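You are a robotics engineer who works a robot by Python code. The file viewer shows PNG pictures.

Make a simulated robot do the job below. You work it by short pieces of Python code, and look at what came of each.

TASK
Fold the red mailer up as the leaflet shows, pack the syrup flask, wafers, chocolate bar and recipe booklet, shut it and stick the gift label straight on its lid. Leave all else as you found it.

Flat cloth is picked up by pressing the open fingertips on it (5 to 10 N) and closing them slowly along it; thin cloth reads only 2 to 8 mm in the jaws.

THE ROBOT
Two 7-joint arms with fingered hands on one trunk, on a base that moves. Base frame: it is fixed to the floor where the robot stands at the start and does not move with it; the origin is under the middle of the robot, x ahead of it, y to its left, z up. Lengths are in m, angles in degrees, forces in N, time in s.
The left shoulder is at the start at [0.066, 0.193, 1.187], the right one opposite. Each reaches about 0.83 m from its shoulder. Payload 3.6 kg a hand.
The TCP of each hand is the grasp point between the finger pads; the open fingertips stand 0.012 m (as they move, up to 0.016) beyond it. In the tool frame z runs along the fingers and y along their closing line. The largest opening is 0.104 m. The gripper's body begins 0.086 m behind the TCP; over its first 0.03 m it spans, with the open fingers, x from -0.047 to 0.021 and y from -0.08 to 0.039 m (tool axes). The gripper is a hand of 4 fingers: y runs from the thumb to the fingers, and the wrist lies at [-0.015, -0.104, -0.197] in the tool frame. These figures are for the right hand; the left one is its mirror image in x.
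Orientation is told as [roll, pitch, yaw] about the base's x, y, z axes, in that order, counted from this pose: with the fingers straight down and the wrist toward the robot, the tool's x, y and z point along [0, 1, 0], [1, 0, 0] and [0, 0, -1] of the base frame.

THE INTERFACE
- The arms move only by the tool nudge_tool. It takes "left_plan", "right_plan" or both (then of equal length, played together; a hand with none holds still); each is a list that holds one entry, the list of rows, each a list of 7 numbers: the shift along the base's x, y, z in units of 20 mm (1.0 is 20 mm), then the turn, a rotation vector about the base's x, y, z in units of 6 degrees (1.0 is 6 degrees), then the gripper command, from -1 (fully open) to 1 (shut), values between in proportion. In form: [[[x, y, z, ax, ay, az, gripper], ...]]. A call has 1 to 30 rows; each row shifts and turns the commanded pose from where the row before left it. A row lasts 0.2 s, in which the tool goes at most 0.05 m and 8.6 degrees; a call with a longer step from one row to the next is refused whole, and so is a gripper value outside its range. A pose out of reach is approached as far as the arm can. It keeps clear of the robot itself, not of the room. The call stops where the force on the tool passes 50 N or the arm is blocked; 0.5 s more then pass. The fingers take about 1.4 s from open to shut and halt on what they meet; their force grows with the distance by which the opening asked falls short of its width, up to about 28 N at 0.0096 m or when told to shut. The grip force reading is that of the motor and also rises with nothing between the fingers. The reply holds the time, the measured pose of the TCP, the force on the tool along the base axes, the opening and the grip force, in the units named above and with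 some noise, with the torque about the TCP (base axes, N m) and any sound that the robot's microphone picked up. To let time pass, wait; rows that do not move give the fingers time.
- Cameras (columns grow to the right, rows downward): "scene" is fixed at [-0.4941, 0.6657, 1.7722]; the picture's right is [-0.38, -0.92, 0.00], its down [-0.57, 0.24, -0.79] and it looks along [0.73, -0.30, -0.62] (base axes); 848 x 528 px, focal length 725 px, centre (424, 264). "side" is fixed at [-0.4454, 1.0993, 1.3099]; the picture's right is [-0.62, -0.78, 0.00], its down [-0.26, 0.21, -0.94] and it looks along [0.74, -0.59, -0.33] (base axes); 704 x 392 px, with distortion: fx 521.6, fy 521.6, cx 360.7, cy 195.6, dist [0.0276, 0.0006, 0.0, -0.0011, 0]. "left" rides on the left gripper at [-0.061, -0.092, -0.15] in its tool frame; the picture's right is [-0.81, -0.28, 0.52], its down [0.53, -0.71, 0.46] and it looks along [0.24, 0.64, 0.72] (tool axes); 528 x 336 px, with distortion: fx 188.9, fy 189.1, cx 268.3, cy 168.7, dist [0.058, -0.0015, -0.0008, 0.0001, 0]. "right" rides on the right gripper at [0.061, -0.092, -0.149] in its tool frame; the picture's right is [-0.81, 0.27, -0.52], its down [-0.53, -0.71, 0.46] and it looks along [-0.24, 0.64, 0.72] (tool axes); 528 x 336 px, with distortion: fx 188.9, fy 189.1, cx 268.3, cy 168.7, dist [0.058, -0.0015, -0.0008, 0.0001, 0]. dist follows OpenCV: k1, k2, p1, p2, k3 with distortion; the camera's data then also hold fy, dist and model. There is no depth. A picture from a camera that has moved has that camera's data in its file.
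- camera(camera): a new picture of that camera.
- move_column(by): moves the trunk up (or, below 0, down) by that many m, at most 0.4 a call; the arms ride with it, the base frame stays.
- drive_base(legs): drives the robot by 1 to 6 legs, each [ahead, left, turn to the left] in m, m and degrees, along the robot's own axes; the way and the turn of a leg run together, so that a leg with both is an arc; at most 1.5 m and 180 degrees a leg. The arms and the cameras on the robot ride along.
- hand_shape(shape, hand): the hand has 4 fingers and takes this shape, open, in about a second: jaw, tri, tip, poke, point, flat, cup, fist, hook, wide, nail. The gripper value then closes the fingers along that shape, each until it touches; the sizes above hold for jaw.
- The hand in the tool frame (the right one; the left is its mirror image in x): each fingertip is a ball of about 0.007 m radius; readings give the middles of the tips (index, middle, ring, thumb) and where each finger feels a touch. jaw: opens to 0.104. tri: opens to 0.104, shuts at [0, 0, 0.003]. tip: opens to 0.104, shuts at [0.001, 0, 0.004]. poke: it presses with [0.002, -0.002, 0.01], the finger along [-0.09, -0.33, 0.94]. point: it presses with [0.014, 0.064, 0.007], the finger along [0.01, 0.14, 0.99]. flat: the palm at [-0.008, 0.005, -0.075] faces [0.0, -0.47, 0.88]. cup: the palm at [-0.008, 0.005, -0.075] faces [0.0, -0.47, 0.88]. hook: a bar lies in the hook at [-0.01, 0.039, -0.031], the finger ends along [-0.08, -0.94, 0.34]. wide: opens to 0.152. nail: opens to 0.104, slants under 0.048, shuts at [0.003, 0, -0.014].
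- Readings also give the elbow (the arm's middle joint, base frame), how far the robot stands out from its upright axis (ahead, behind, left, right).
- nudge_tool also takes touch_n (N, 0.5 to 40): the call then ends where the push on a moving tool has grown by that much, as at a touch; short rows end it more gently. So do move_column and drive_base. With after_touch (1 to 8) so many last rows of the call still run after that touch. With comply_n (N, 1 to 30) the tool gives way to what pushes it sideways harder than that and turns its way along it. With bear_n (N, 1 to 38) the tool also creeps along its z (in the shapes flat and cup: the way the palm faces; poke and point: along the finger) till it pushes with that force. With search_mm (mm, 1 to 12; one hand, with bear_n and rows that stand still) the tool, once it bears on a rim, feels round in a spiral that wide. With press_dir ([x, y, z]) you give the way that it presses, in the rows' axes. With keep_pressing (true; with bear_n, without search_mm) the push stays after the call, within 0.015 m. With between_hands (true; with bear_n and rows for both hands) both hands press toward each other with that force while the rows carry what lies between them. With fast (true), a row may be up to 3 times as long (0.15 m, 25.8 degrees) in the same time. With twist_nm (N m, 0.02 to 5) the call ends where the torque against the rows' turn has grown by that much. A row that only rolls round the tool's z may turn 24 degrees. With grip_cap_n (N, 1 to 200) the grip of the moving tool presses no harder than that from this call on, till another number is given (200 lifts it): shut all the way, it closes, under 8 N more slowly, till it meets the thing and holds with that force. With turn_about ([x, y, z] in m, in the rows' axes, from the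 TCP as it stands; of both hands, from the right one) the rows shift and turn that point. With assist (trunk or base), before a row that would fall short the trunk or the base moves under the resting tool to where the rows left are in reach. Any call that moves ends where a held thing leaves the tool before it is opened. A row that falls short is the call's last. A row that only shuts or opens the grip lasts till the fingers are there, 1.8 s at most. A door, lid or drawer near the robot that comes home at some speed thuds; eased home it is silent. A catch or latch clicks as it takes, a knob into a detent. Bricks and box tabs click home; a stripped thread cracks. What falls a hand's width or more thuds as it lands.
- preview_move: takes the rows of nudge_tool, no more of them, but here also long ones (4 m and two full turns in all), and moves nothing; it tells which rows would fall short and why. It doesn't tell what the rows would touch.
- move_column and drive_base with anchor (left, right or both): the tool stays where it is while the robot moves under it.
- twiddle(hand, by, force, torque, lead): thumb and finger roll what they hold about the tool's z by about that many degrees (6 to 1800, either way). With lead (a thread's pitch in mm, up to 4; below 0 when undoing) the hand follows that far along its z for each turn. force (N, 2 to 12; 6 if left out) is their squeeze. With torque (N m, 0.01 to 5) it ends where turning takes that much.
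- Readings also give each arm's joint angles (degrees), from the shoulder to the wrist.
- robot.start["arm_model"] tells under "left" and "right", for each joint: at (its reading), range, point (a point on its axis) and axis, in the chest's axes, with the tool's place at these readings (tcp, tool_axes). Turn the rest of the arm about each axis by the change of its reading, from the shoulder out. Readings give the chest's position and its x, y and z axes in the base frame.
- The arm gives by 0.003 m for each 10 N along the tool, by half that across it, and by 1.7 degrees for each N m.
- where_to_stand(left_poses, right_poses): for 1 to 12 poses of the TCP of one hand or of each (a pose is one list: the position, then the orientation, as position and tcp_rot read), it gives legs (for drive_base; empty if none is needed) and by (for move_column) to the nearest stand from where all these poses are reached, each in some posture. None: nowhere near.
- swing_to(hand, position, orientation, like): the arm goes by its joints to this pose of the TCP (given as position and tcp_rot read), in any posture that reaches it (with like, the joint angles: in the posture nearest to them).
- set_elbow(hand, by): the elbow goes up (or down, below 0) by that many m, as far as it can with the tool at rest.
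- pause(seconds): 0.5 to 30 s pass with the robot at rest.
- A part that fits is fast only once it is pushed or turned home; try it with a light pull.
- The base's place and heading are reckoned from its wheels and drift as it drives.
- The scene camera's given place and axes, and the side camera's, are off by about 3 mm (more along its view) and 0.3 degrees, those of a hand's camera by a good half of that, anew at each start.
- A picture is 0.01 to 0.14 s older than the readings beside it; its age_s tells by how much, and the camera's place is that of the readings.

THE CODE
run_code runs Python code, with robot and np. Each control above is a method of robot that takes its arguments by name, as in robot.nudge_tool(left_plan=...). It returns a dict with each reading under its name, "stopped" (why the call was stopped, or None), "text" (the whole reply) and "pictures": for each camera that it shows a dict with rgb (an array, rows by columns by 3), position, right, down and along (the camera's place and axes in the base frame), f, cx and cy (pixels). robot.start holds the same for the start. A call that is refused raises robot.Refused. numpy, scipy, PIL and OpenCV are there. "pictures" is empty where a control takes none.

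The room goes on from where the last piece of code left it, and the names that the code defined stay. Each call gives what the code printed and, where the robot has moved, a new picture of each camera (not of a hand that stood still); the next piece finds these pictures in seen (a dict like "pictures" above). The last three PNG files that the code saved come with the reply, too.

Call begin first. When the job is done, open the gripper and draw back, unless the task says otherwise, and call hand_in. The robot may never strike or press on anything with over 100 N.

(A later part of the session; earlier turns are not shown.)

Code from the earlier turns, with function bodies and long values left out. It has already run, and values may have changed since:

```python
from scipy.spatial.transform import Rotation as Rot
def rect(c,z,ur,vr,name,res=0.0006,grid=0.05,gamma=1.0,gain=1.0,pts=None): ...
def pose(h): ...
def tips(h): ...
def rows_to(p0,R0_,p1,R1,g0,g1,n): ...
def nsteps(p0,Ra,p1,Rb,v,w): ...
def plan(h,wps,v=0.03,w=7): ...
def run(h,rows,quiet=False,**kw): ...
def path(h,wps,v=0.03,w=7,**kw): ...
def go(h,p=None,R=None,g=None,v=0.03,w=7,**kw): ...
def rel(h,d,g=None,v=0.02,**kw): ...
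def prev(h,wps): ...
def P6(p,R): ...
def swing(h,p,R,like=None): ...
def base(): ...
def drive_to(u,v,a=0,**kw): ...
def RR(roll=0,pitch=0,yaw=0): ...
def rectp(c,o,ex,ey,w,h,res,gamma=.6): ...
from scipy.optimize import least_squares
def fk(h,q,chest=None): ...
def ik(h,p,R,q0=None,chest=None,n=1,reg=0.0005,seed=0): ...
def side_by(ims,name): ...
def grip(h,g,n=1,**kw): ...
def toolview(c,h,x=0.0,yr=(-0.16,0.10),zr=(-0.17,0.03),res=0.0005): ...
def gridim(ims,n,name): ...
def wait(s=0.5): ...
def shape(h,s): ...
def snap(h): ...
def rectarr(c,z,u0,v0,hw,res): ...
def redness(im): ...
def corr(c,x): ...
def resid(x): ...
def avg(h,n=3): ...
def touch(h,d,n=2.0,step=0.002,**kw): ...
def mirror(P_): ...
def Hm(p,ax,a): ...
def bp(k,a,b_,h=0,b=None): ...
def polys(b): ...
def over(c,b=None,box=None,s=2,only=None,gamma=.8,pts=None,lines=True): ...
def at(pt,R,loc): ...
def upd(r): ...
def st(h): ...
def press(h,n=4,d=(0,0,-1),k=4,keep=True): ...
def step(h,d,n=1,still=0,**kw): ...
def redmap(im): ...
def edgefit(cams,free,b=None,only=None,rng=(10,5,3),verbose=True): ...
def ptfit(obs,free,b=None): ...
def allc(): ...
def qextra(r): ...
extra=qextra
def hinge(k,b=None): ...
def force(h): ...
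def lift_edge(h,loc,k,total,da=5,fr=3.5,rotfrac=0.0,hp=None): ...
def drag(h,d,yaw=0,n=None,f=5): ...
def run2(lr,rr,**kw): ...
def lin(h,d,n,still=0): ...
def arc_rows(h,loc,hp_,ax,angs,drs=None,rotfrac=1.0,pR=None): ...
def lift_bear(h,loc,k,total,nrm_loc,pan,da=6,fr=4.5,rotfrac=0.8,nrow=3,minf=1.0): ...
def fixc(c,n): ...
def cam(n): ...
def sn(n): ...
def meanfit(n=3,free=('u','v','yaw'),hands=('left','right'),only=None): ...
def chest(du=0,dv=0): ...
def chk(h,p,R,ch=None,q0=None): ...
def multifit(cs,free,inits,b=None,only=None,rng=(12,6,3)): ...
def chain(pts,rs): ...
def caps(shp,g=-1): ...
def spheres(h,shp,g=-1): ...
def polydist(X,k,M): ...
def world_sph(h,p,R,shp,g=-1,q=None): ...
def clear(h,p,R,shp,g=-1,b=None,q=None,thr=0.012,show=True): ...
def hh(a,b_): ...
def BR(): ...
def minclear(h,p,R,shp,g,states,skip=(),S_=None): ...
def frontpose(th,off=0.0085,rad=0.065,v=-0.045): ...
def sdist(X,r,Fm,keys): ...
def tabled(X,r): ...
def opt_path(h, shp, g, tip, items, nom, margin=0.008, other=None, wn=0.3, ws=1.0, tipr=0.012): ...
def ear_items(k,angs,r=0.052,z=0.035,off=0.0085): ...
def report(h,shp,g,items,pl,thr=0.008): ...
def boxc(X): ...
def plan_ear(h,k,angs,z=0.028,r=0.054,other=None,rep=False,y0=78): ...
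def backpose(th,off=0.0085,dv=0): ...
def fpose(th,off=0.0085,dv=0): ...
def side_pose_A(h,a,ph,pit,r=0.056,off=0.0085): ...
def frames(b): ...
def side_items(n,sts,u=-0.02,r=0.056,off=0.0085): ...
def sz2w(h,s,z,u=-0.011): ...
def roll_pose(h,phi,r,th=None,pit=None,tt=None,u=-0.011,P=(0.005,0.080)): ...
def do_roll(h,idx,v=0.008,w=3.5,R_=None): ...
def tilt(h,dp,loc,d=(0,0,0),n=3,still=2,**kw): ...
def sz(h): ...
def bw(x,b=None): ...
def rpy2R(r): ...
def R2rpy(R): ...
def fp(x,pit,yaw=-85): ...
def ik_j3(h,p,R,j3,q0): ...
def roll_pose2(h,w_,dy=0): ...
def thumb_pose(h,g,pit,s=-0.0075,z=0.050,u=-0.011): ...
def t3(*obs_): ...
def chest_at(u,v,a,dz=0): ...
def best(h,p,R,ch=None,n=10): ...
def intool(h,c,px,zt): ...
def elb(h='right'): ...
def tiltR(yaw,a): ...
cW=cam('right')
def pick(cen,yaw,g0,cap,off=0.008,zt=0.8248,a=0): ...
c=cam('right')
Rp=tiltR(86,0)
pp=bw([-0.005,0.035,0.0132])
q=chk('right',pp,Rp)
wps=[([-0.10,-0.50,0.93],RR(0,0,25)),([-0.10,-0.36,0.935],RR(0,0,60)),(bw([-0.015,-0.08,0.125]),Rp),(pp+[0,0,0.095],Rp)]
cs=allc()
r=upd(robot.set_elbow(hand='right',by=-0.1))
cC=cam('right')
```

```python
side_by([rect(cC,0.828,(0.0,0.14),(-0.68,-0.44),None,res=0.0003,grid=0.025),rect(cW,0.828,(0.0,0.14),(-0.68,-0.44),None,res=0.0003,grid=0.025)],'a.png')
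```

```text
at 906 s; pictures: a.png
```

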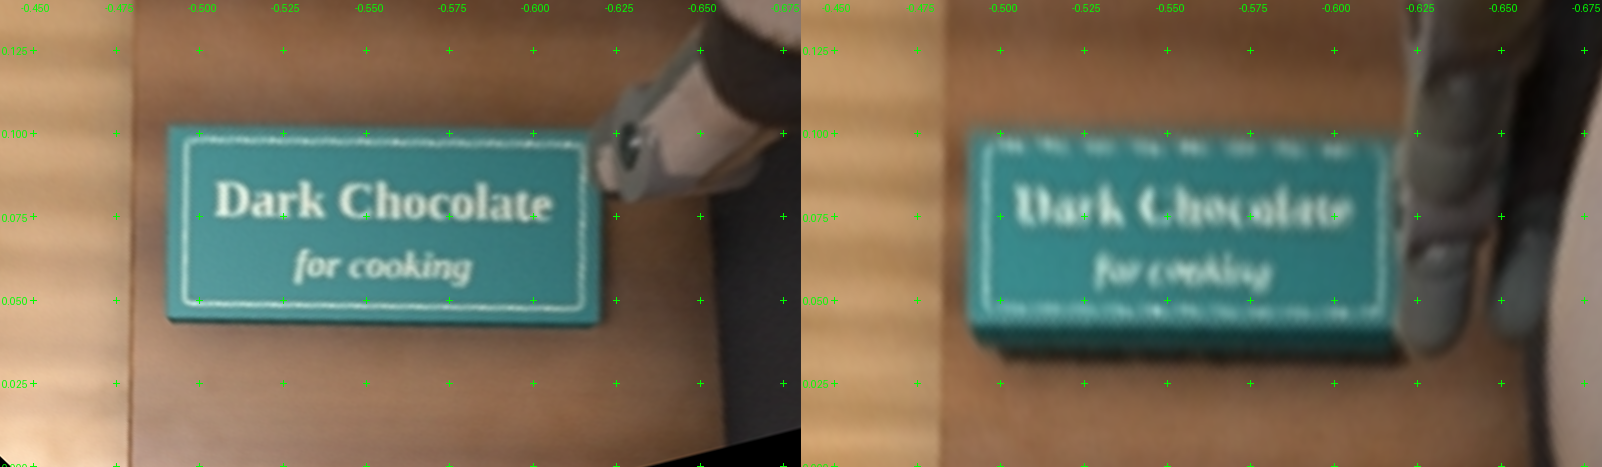

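```python
pick((0.073,-0.555),-0.7,-0.38,9,off=0.007)
c=cam('right'); c2=cam('scene'); side_by([over(c,s=2,lines=False,gamma=.8),over(c2,box=(460,130,620,270),s=4.5,lines=False,gamma=.7)],'a.png')
```

```text
R [ 0.0722 -0.5477  0.8503] [-0.1  0.1 -0.8] F [ 0.9 -0.4 -0.7] w 0.0727 gf 0.1 t  j [ 77  33 -44  74  36 -66  28]
   elbow [-0.304 -0.661  1.018] [0.737, 0.26, 0.559, 0.423]
  >> stopped in row 10 (right hand): the force on the tool changed by as much as was asked; the commanded pose now lies on the row's line, as far along as the tool got
R [ 0.0739 -0.5489  0.8243] [-0.1  0.  -0.8] F [-0.4  0.4  1.2] w 0.0727 gf 0.1 t [None, [-0.0071, 0.043, 0.0114], None, None] j [ 76  32 -46  72  35 -62  28]
R [ 0.0737 -0.5486  0.8249] [-0.1  0.  -0.8] F [ 0.1  0.5 -0.3] w 0.0731 gf 0.1 t  j [ 76  33 -46  72  35 -62  28]
R [ 0.0737 -0.5487  0.825 ] [-0.1  0.  -0.8] F [ 0.   0.2 -0.1] w 0.062 gf 0.0 t  j [ 76  33 -46  72  35 -62  28]
R [ 0.0737 -0.5487  0.8248] [-0.1  0.1 -0.8] F [ 0.   0.1 -0. ] w 0.053 gf 9.0 t [[0.0056, 0.0281, 0.0042], [-0.0113, 0.0284, 0.0037], [-0.0273, 0.0271, 0.0001], [-0.0004, -0.031, 0.0034]] j [ 76  33 -46  72  35 -62  28]
R [ 0.0737 -0.549   0.8562] [-0.1  0.  -0.8] F [ 0.  -0.4 -0.8] w 0.0525 gf 9.4 t [[0.0063, 0.0282, 0.0042], [-0.0108, 0.0269, 0.0042], [-0.0268, 0.0274, 0.0014], [0.0003, -0.0299, 0.0032]] j [ 78  34 -45  75  36 -66  28]
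at 915 s; pictures: scene, right, side, a.png
```

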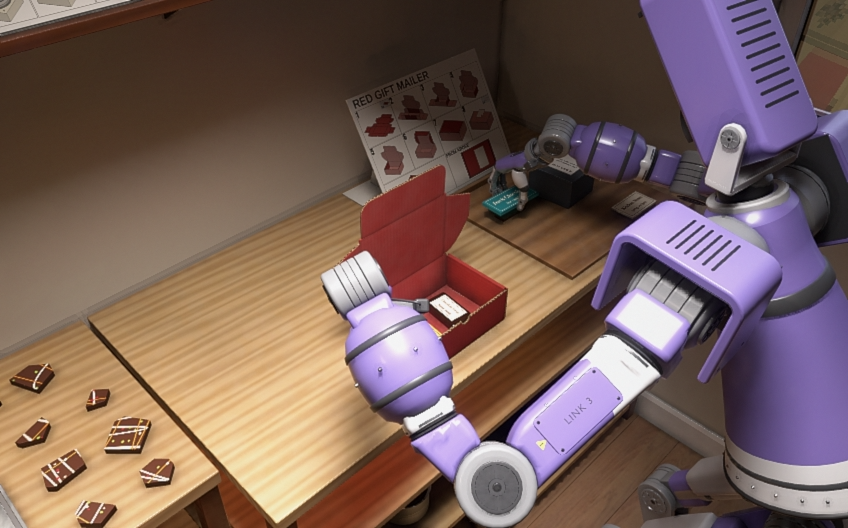

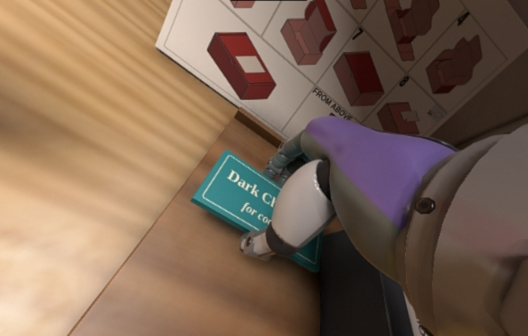

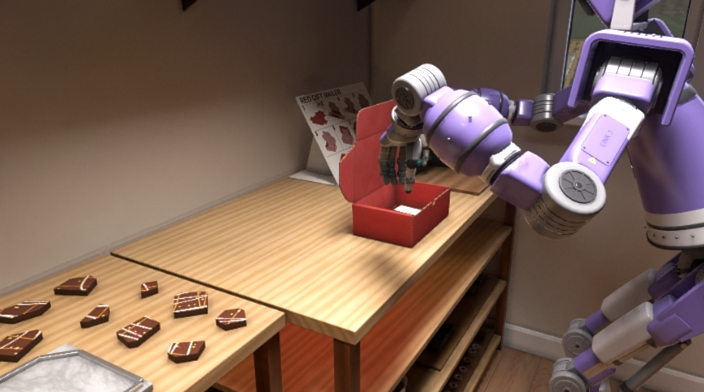

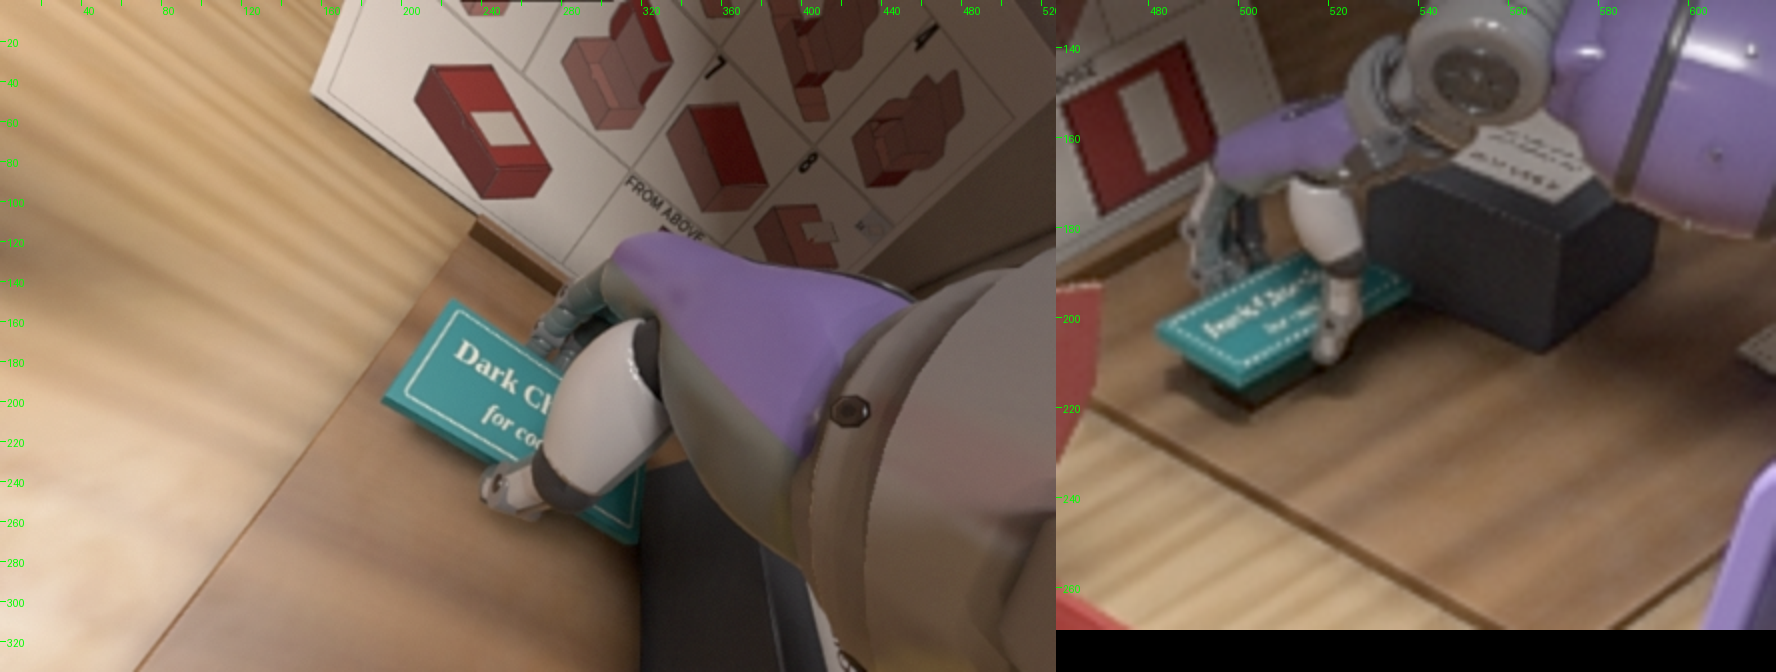

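```python
print(intool('right',c,(226,148.3),-0.0012),intool('right',c,(190.5,199),-0.0012))
Rp=tiltR(86,0); pp=bw([-0.004,-0.045,0.0345]); q=chk('right',pp,Rp); clear('right',pp,Rp,'jaw',-0.2,q=q,thr=0.02)
wps=[([0.05,-0.545,0.925],RR(0,0,0)),([-0.07,-0.48,0.935],RR(0,0,30)),([-0.10,-0.36,0.935],RR(0,0,65)),(bw([-0.015,-0.10,0.12]),Rp),(pp+[0,0,0.07],Rp)]
path('right',wps,v=0.018,w=5); wait(0.5)
cs=allc(); side_by([over(cs[0],s=1.7),over(cs[1],s=1.7)],'b.png')
over(cs[2],box=(460,130,680,290),s=4,lines=False,gamma=.7).save('a.png')
```

```text
[ 0.0578  0.0314 -0.0012] [ 0.0591 -0.0299 -0.0012]
right [-0.076 -0.209  0.836] [ 0.  0. 86.] err 0.000 [ 90.  12. -74.  73.  81. -59. -34.] marg 34 elb [-0.24 -0.54  1.04]
     rimR:8@(0,-46,-58) inR:8@(0,-46,-58) sideR:14@(0,-46,-58) efR:15@(0,-44,-29) dustR:15@(-35,-104,-197) ebR:19@(0,-44,-29)
R [-0.0738 -0.2083  0.9044] [ 0.2  0.4 85.6] F [-0.2 -1.1 -0.5] w 0.0519 gf 8.8 t [[0.0062, 0.0285, 0.0045], [-0.0113, 0.027, 0.004], [-0.0268, 0.0274, -0.0007], [-0.0003, -0.0306, 0.0026]] j [ 87   9 -58  78  72 -75 -30]
at 922 s; pictures: scene, right, side, b.png, a.png
```

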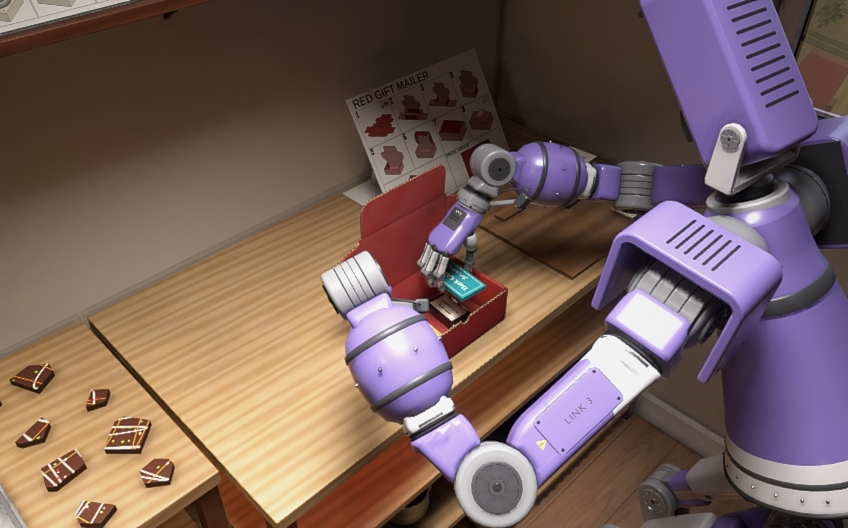

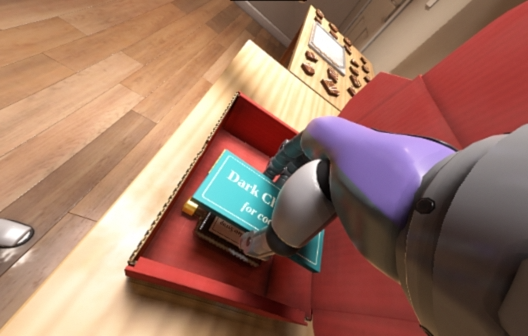

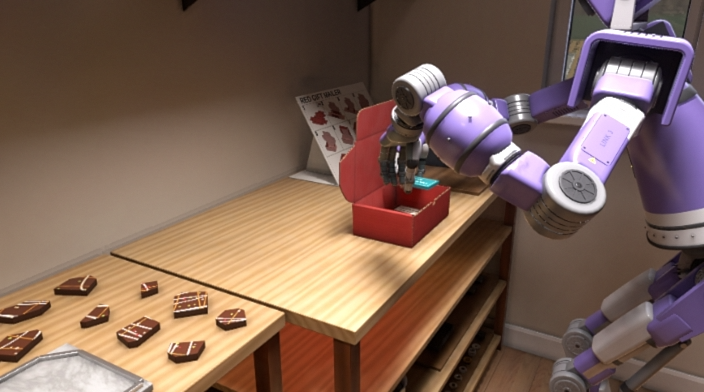

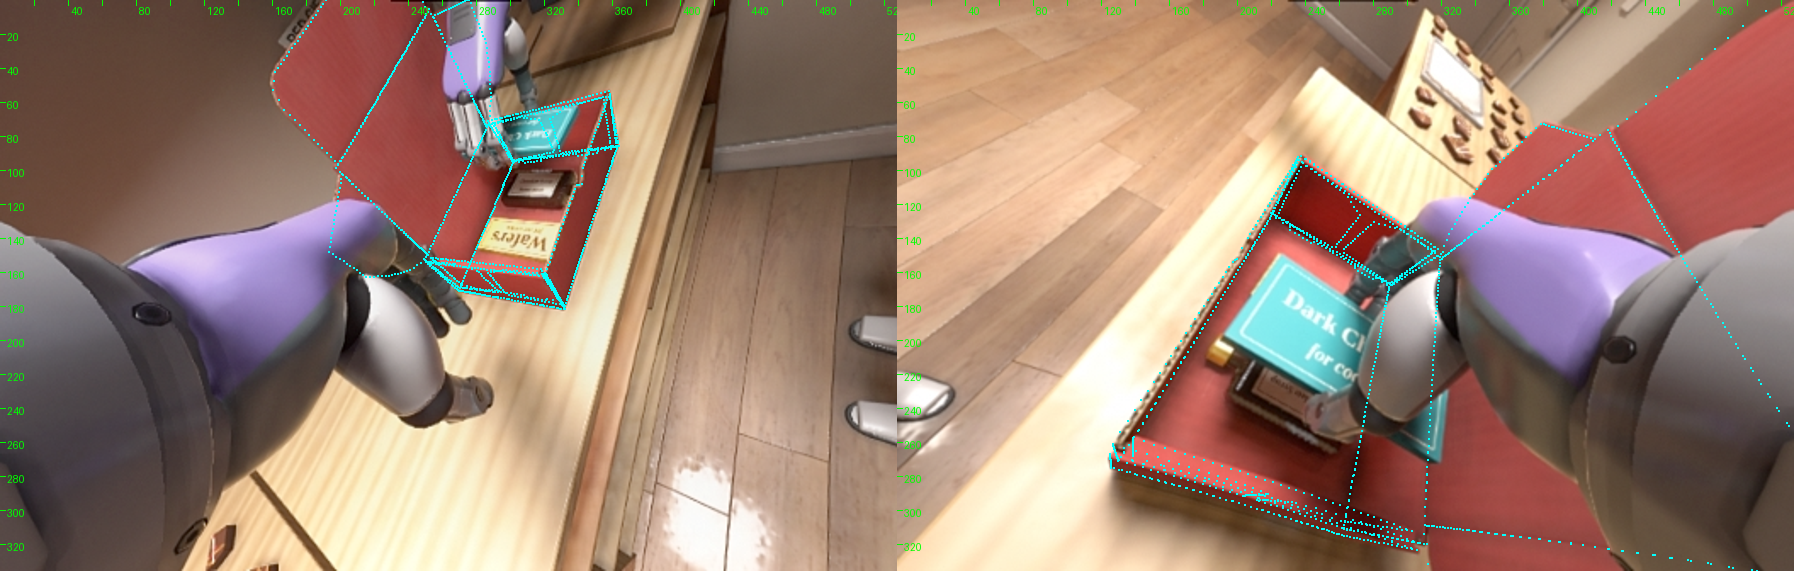

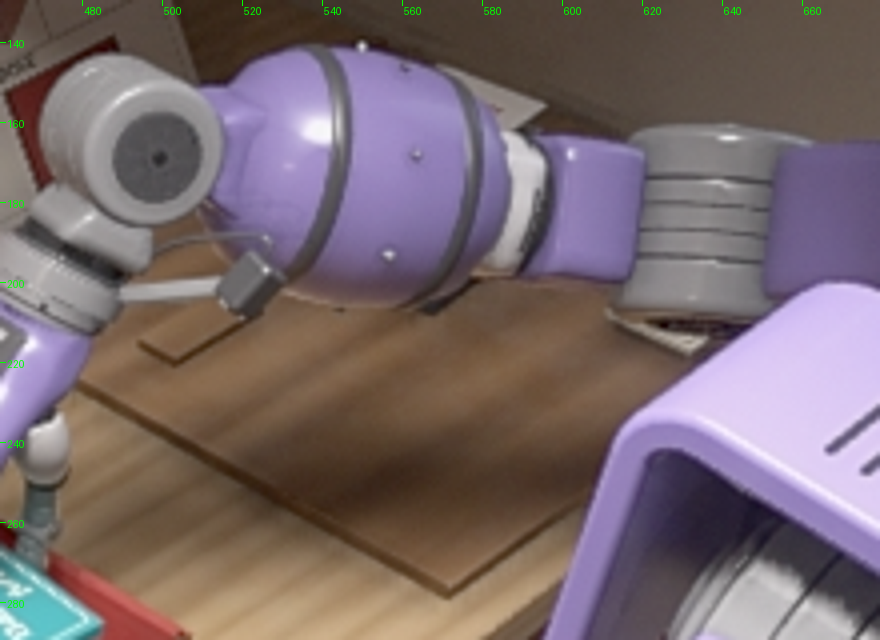

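```python
go('right',pp+[0,0,0.055],Rp,v=0.006)
r=touch('right',pp+[0,0,-0.01]-pose('right')[0],n=1.6,step=0.003); print(boxc(pose('right')[0]))
if boxc(pose('right')[0])[2]<0.040:
    grip('right',-0.1,2); grip('right',-0.25,2)
    step('right',[-0.002,0.0,0.085],10,1)
cs=allc(); side_by([over(cs[0],s=1.7,lines=False),over(cs[1],s=1.7,lines=False)],'b.png')
rect(cs[1],0.832,(-0.17,0.03),(-0.30,-0.03),'a.png',res=0.0004,grid=0.025)
```

```text
R [-0.0769 -0.2102  0.8923] [-0.1 -0.2 86.1] F [ 0.5  0.1 -1. ] w 0.0519 gf 8.4 t [[0.006, 0.0281, 0.0045], [-0.0112, 0.027, 0.0038], [-0.028, 0.0272, -0.0003], [-0.0001, -0.0297, 0.0029]] j [ 86   9 -58  78  72 -73 -31]
  >> stopped in row 23 (right hand): the force on the tool changed by as much as was asked; the commanded pose now lies on the row's line, as far along as the tool got
R [-0.0762 -0.2071  0.829 ] [-0.1 -0.2 86.1] F [ 1.1  0.5 -1.1] w 0.052 gf 8.5 t [[0.007, 0.028, 0.0042], [-0.0102, 0.0283, 0.0039], [-0.0283, 0.0267, 0.0], [0.0019, -0.03, 0.0031]] j [ 81   8 -60  72  70 -67 -38]
[-0.0042 -0.0431  0.0275]
R [-0.0763 -0.2071  0.829 ] [-0.1 -0.2 86.1] F [ 0.2  0.3 -0.4] w 0.0564 gf 0.0 t  j [ 81   8 -60  72  70 -67 -38]
R [-0.0762 -0.2072  0.829 ] [-0.2 -0.2 86.1] F [ 0.2 -0.2  0.2] w 0.0643 gf 0.1 t  j [ 81   8 -60  72  70 -67 -38]
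R [-0.0787 -0.2074  0.9141] [-0.2 -0.2 86.1] F [-0.5 -0.2  0.3] w 0.0644 gf 0.0 t  j [ 87   9 -56  80  72 -76 -30]
at 933 s; pictures: scene, right, side, b.png, a.png
```

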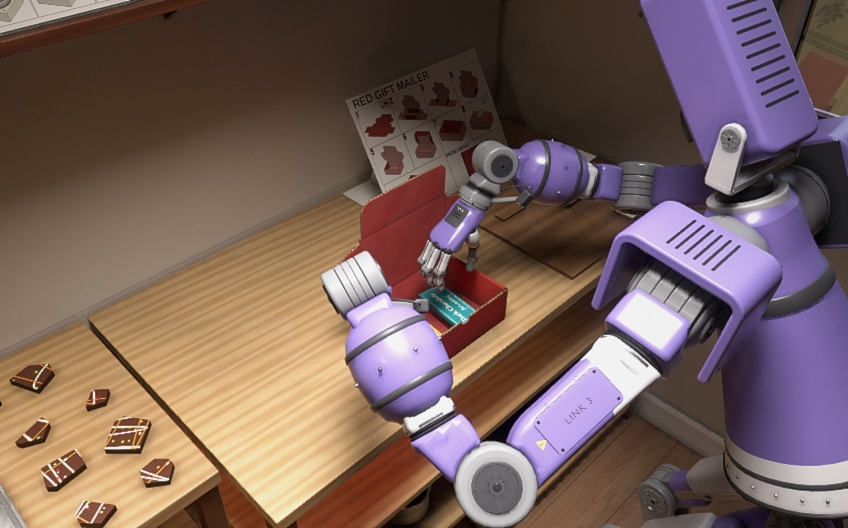

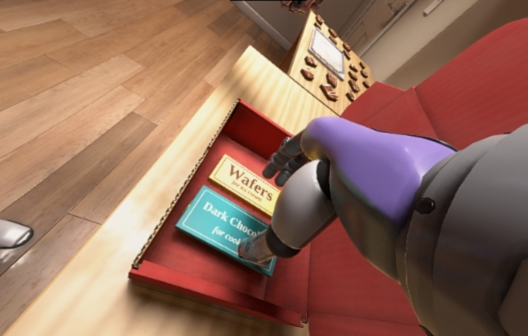

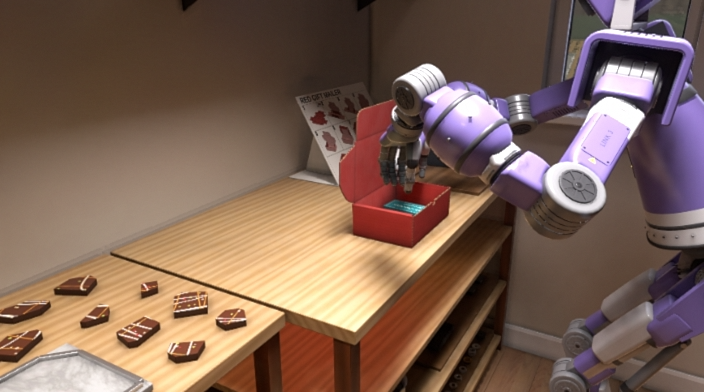

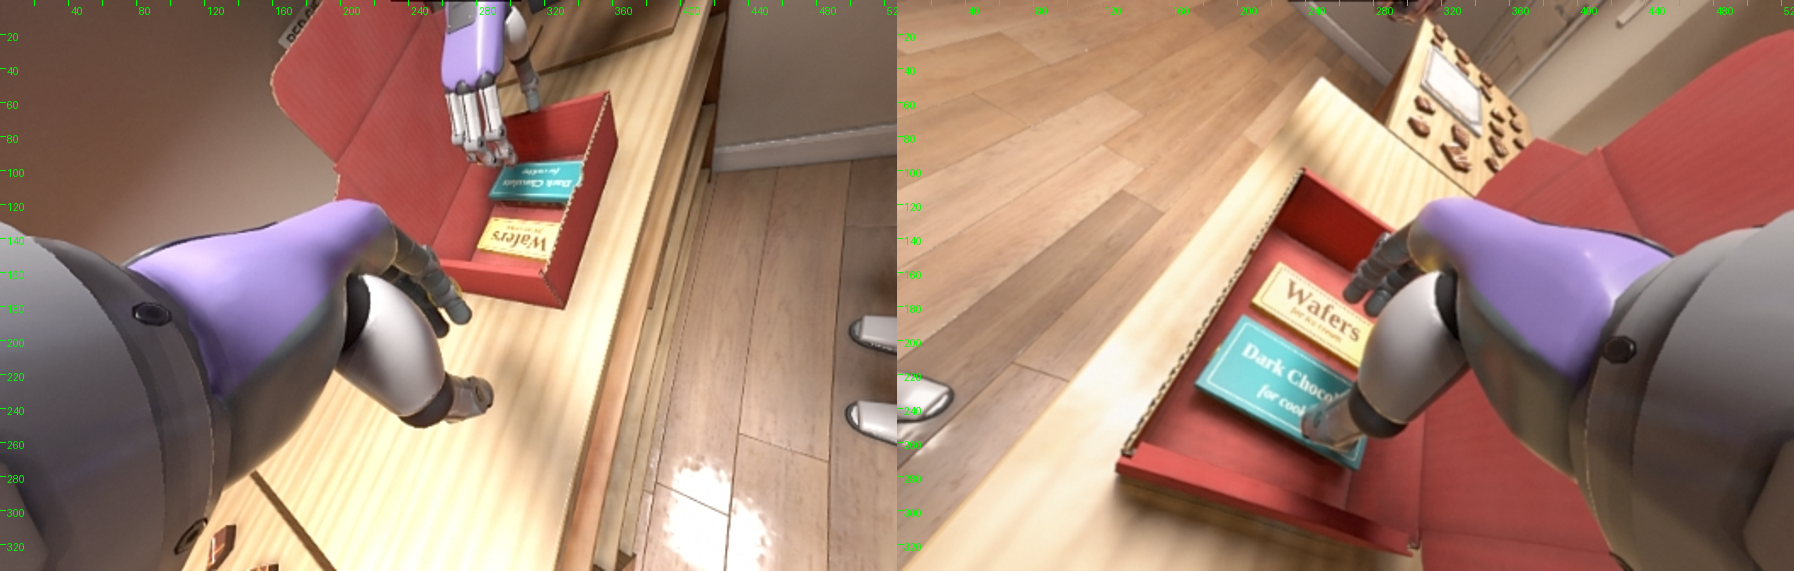

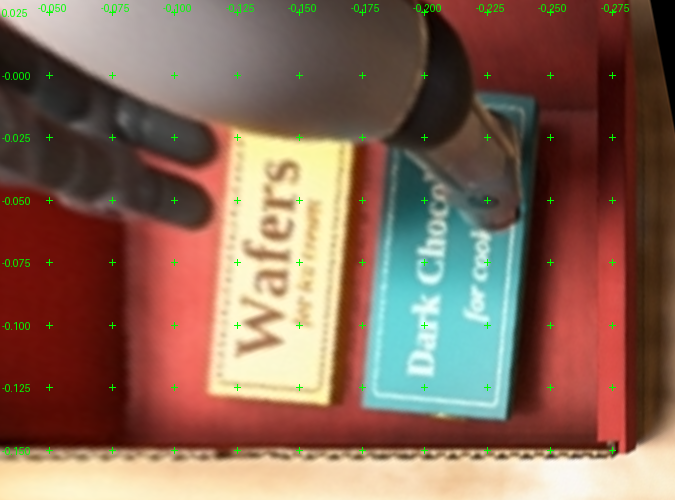

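```python
pb=np.array([-0.119,-0.772,0.825])
def fam(h,p,R,ch,js=(-90,-60,-30,0,30),q0=None):
    q=np.array(q0 if q0 is not None else [50,50,-20,100,40,-80,20.])
    for j3 in js:
        idx=[0,1,3,4,5,6]
        def f(x):
            qq=np.insert(x,2,j3); a,b_,_=fk(h,qq,ch); return np.r_[(a-p)*10,Rot.from_matrix(b_@R.T).as_rotvec()]
        r=least_squares(f,q[idx],x_scale=30,max_nfev=60); q=np.insert(r.x,2,j3); print('    ',q.round(0),round(np.linalg.norm(r.fun),3),fk(h,q,ch)[2][3].round(3))
for stand in [(-0.594,-0.316,0),(-0.60,-0.22,-15),(-0.58,-0.16,0),(-0.58,-0.20,-25)]:
    print(stand); fam('right',pb,RR(),chest_at(*stand))
```

```text
(-0.594, -0.316, 0)
     [ 90.  85. -90.  98.  67. -28.  26.] 0.0 [-0.479 -0.818  1.155]
     [ 62.  85. -60.  98.  66. -30.  24.] 0.0 [-0.484 -0.818  1.144]
     [ 36.  82. -30.  98.  66. -35.  21.] 0.0 [-0.492 -0.816  1.125]
     [-21. 114.   0.  98.  35.  -7.  79.] 0.0 [-0.412 -0.795  1.242]
     [-36.  98.  30.  98.  66. -21.  33.] 0.0 [-0.462 -0.816  1.184]
(-0.6, -0.22, -15)
     [ 98.  60. -90.  66.  98. -34. -15.] 0.0 [-0.487 -0.716  1.119]
     [ 80.  58. -60.  66.  83. -44. -15.] 0.0 [-0.496 -0.708  1.079]
     [ 66.  50. -30.  66.  67. -56. -19.] 0.0 [-0.494 -0.685  1.031]
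     [ 61.  34.   0.  66.  47. -71. -30.] 0.0 [-0.468 -0.637  0.981]
     [ 66.  15.  30.  66.  19. -82. -48.] 0.0 [-0.409 -0.572  0.966]
(-0.58, -0.16, 0)
     [ 89.  83. -90.  62. -52.  31. 138.] 0.0 [-0.451 -0.659  1.147]
     [ 64.  82. -60.  62. -61.  35. 142.] 0.0 [-0.458 -0.658  1.133]
     [ 43.  78. -30.  62. -73.  40. 145.] 0.0 [-0.466 -0.655  1.11 ]
     [-36. 114.   0.  62.  23.  25.  93.] 0.0 [-0.388 -0.64   1.209]
     [-46. 102.  30.  62. -24.  26. 122.] 0.0 [-0.428 -0.655  1.179]
(-0.58, -0.2, -25)
     [100.  46. -90.  55. 103. -38. -25.] 0.0 [-0.48  -0.685  1.109]
     [ 86.  43. -60.  55.  82. -49. -24.] 0.0 [-0.486 -0.673  1.066]
     [ 76.  35. -30.  55.  62. -60. -29.] 0.0 [-0.477 -0.647  1.024]
     [ 72.  22.   0.  55.  39. -72. -39.] 0.0 [-0.446 -0.604  0.994]
     [ 76.   7.  30.  55.  12. -79. -54.] 0.0 [-0.399 -0.558  0.995]
at 933 s; pictures: none, as the robot has not moved
```

```python
path('right',[(bw([-0.03,-0.12,0.135]),tiltR(80,0)),([-0.09,-0.42,0.95],RR(0,0,40)),([-0.08,-0.56,0.95],RR(0,0,0))],v=0.02,w=6); elb()
drive_to(-0.59,-0.205,0)
wps=[([-0.08,-0.65,0.94],RR(0,0,-10)),([-0.08,-0.79,0.93],RR(0,0,-15))]
print(robot.preview_move(right_plan=[plan('right',wps+[(pb+[0,0,0.06],RR()),(pb,RR())],0.2,25)])['text'].split('\n')[0])
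path('right',wps,v=0.02,w=5); elb(); wait(0.5)
cB=cam('right')
side_by([over(cB,s=1.7,lines=False,gamma=.7),rect(cB,0.826,(-0.19,-0.05),(-0.88,-0.68),None,res=0.0003,grid=0.025,gamma=.7)],'a.png')
```

```text
R [-0.0789 -0.5603  0.9494] [0.3 0.4 0.2] F [-0.6  0.2 -0.5] w 0.0644 gf 0.1 t  j [ 68  57 -35 120  47 -84  44]
   elbow [-0.386 -0.763  1.053] [0.583, 0.26, 0.559, 0.523]
(array([-0.5892, -0.2122]), np.float64(0.04663973953181255))
every row is in reach
R [-0.0788 -0.7894  0.9308] [ -0.1   0.2 -15. ] F [-0.2  0.2  0.4] w 0.0644 gf 0.0 t  j [ 53  78 -22  76  75 -55   7]
   elbow [-0.462 -0.703  1.126] [0.575, 0.26, 0.559, 0.639]
at 944 s; pictures: scene, right, left, side, a.png
```

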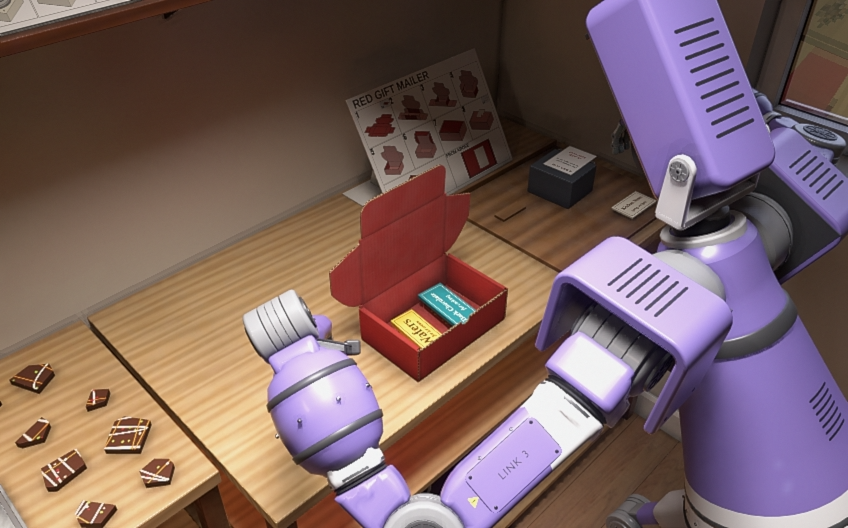

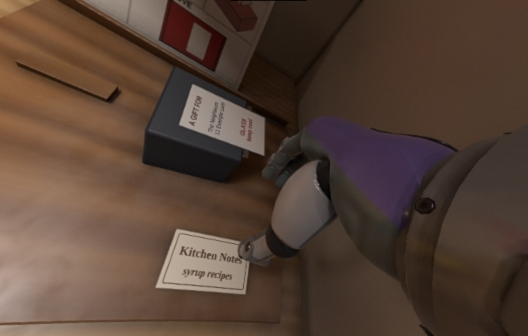

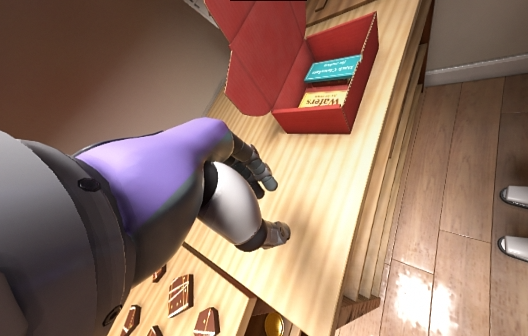

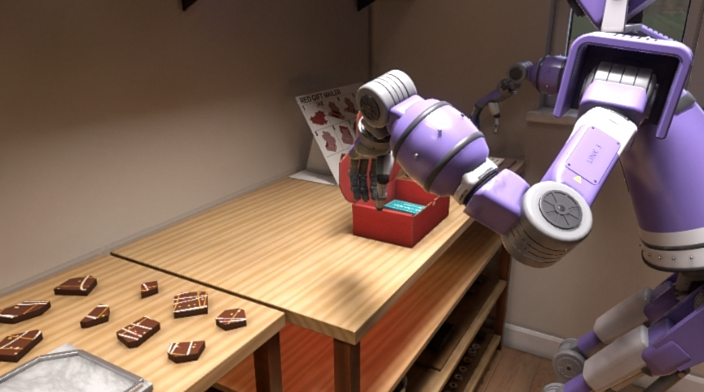

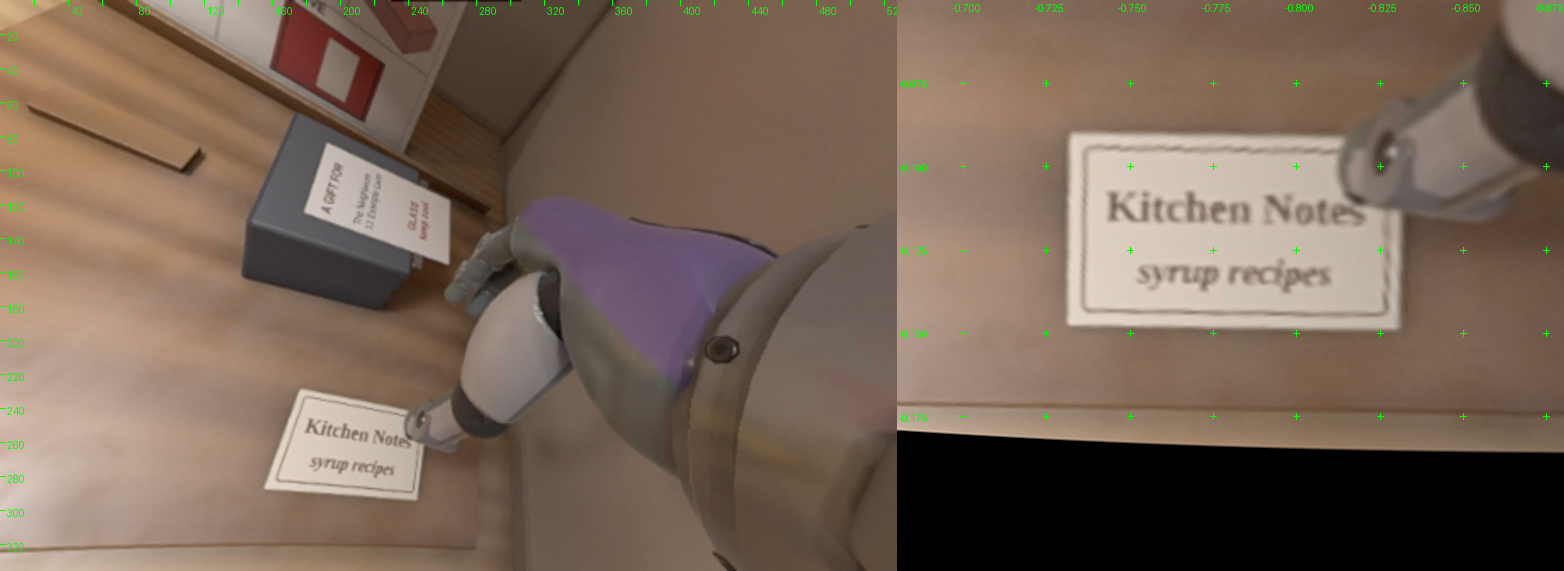

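```python
R_=RR(0,0,-0.7); p_=np.array([-0.119,-0.7815+0.008,0.8248])
path('right',[(p_+[0,0,0.06],R_,-0.38),(p_+[0,0,0.025],R_)],v=0.012,w=5); elb()
touch('right',p_+[0,0,-0.004]-pose('right')[0],n=2.0,step=0.003)
step('right',[0,0,0.0024],2,1)
grip('right',-0.18,1,grip_cap_n=6); grip('right',1,3,grip_cap_n=6)
step('right',[0,0,0.02],5,2)
c=cam('right'); c2=cam('scene'); side_by([over(c,s=2,lines=False,gamma=.7),over(c2,box=(560,130,700,250),s=5,lines=False,gamma=.7)],'a.png')
```

```text
R [-0.1189 -0.7727  0.8496] [-0.1 -0.4 -0.7] F [ 0.5 -0.9 -0.3] w 0.0705 gf 0.0 t  j [ 33  84 -23  77  98 -35 -17]
   elbow [-0.487 -0.705  1.142] [0.539, 0.26, 0.559, 0.646]
  >> stopped in row 10 (right hand): the force on the tool changed by as much as was asked; the commanded pose now lies on the row's line, as far along as the tool got
R [-0.1202 -0.7742  0.8231] [-0.1 -0.4 -0.7] F [ 0.5 -0.5  0.9] w 0.0705 gf 0.1 t [None, [-0.0067, 0.0426, 0.0119], None, None] j [ 36  81 -27  74  98 -34 -19]
R [-0.1194 -0.7754  0.826 ] [-0.  -0.2 -0.7] F [ 0.6 -0.6 -0.8] w 0.0705 gf 0.0 t  j [ 36  81 -27  75  98 -34 -19]
R [-0.1194 -0.7755  0.826 ] [-0.2 -0.4 -0.8] F [ 0.2 -0.1 -0.2] w 0.0612 gf 0.0 t  j [ 36  81 -27  75  98 -34 -19]
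R [-0.1194 -0.7755  0.8261] [-0.2 -0.4 -0.8] F [-0.1  0.2 -0.1] w 0.0535 gf 6.0 t [[0.0061, 0.0293, 0.0044], [-0.0111, 0.0283, 0.0038], [-0.0275, 0.0279, 0.0009], [0.0004, -0.029, 0.0024]] j [ 36  81 -27  75  98 -34 -19]
R [-0.1191 -0.7755  0.8457] [-0.1 -0.4 -0.7] F [0.1 0.3 0.5] w 0.0536 gf 6.2 t [[0.0061, 0.0293, 0.0041], [-0.0105, 0.0281, 0.0029], [-0.0269, 0.0283, 0.0013], [0.0005, -0.0298, 0.0026]] j [ 35  84 -26  77  99 -34 -17]
at 953 s; pictures: scene, right, side, a.png
```

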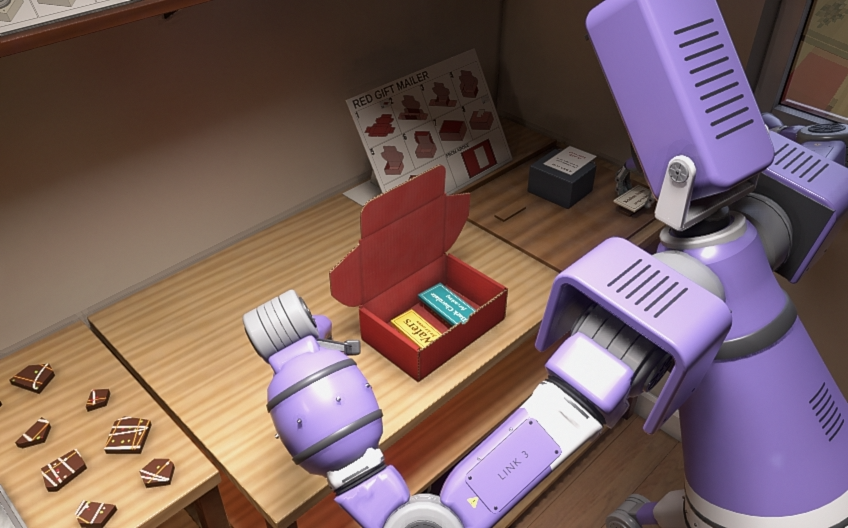

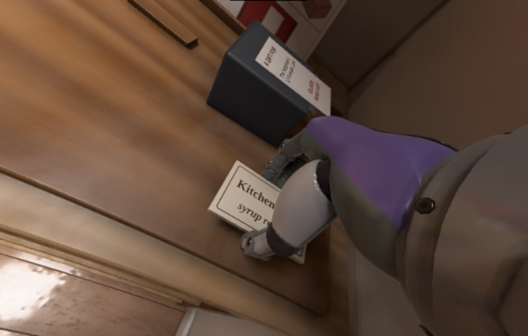

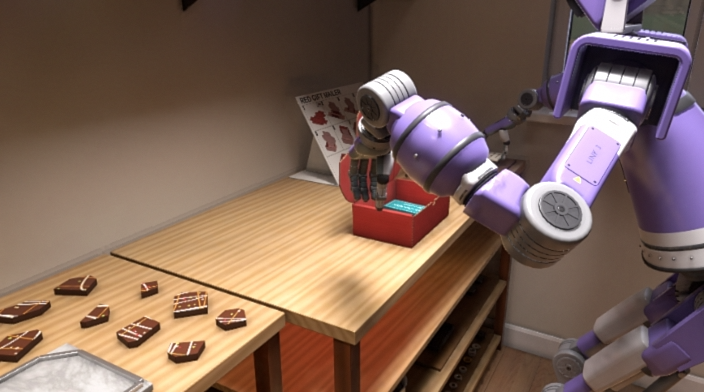

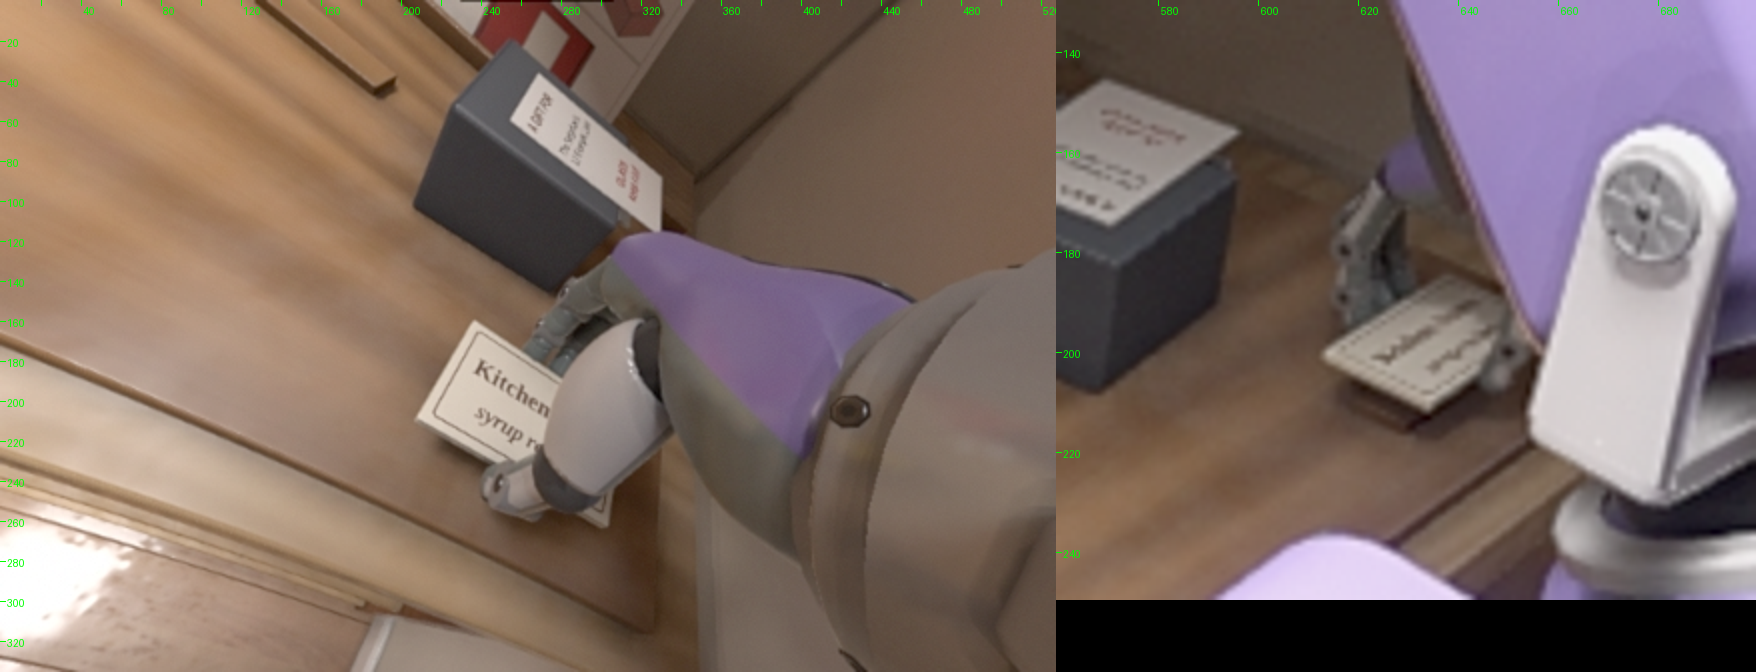

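```python
Rp=tiltR(86,0); pp=bw([-0.004,0.037,0.021])
wps=[([-0.115,-0.76,0.92],RR(0,0,0)),([-0.09,-0.58,0.935],RR(0,0,15)),([-0.10,-0.36,0.935],RR(0,0,60)),(bw([-0.015,-0.08,0.125]),Rp),(pp+[0,0,0.085],Rp)]
print(robot.preview_move(right_plan=[plan('right',wps+[(pp,Rp)],0.2,25)])['text'].split('\n')[0])
path('right',wps,v=0.016,w=5); wait(0.5)
cs=allc(); b=edgefit(cs[:2],['u','v','yaw']); b2=edgefit(cs[2:],['u','v','yaw']); side_by([over(cs[0],b,s=1.7),over(cs[1],b,s=1.7)],'b.png')
```

```text
every row is in reach
R [-0.0762 -0.1254  0.9086] [ 0.   0.4 85.6] F [-0.4 -0.1 -0.3] w 0.0537 gf 5.5 t [[0.0061, 0.0295, 0.004], [-0.0104, 0.0286, 0.0038], [-0.028, 0.0282, 0.0025], [0.0011, -0.0288, 0.0033]] j [ 84  12 -52  84  70 -79 -30]
fit {'u': -0.0742, 'v': -0.1631, 'yaw': -0.1} n [340, 83] med 0.52
fit {'u': -0.0698, 'v': -0.1634, 'yaw': 0.3} n [395, 282] med 0.52
at 964 s; pictures: scene, right, side, b.png
```

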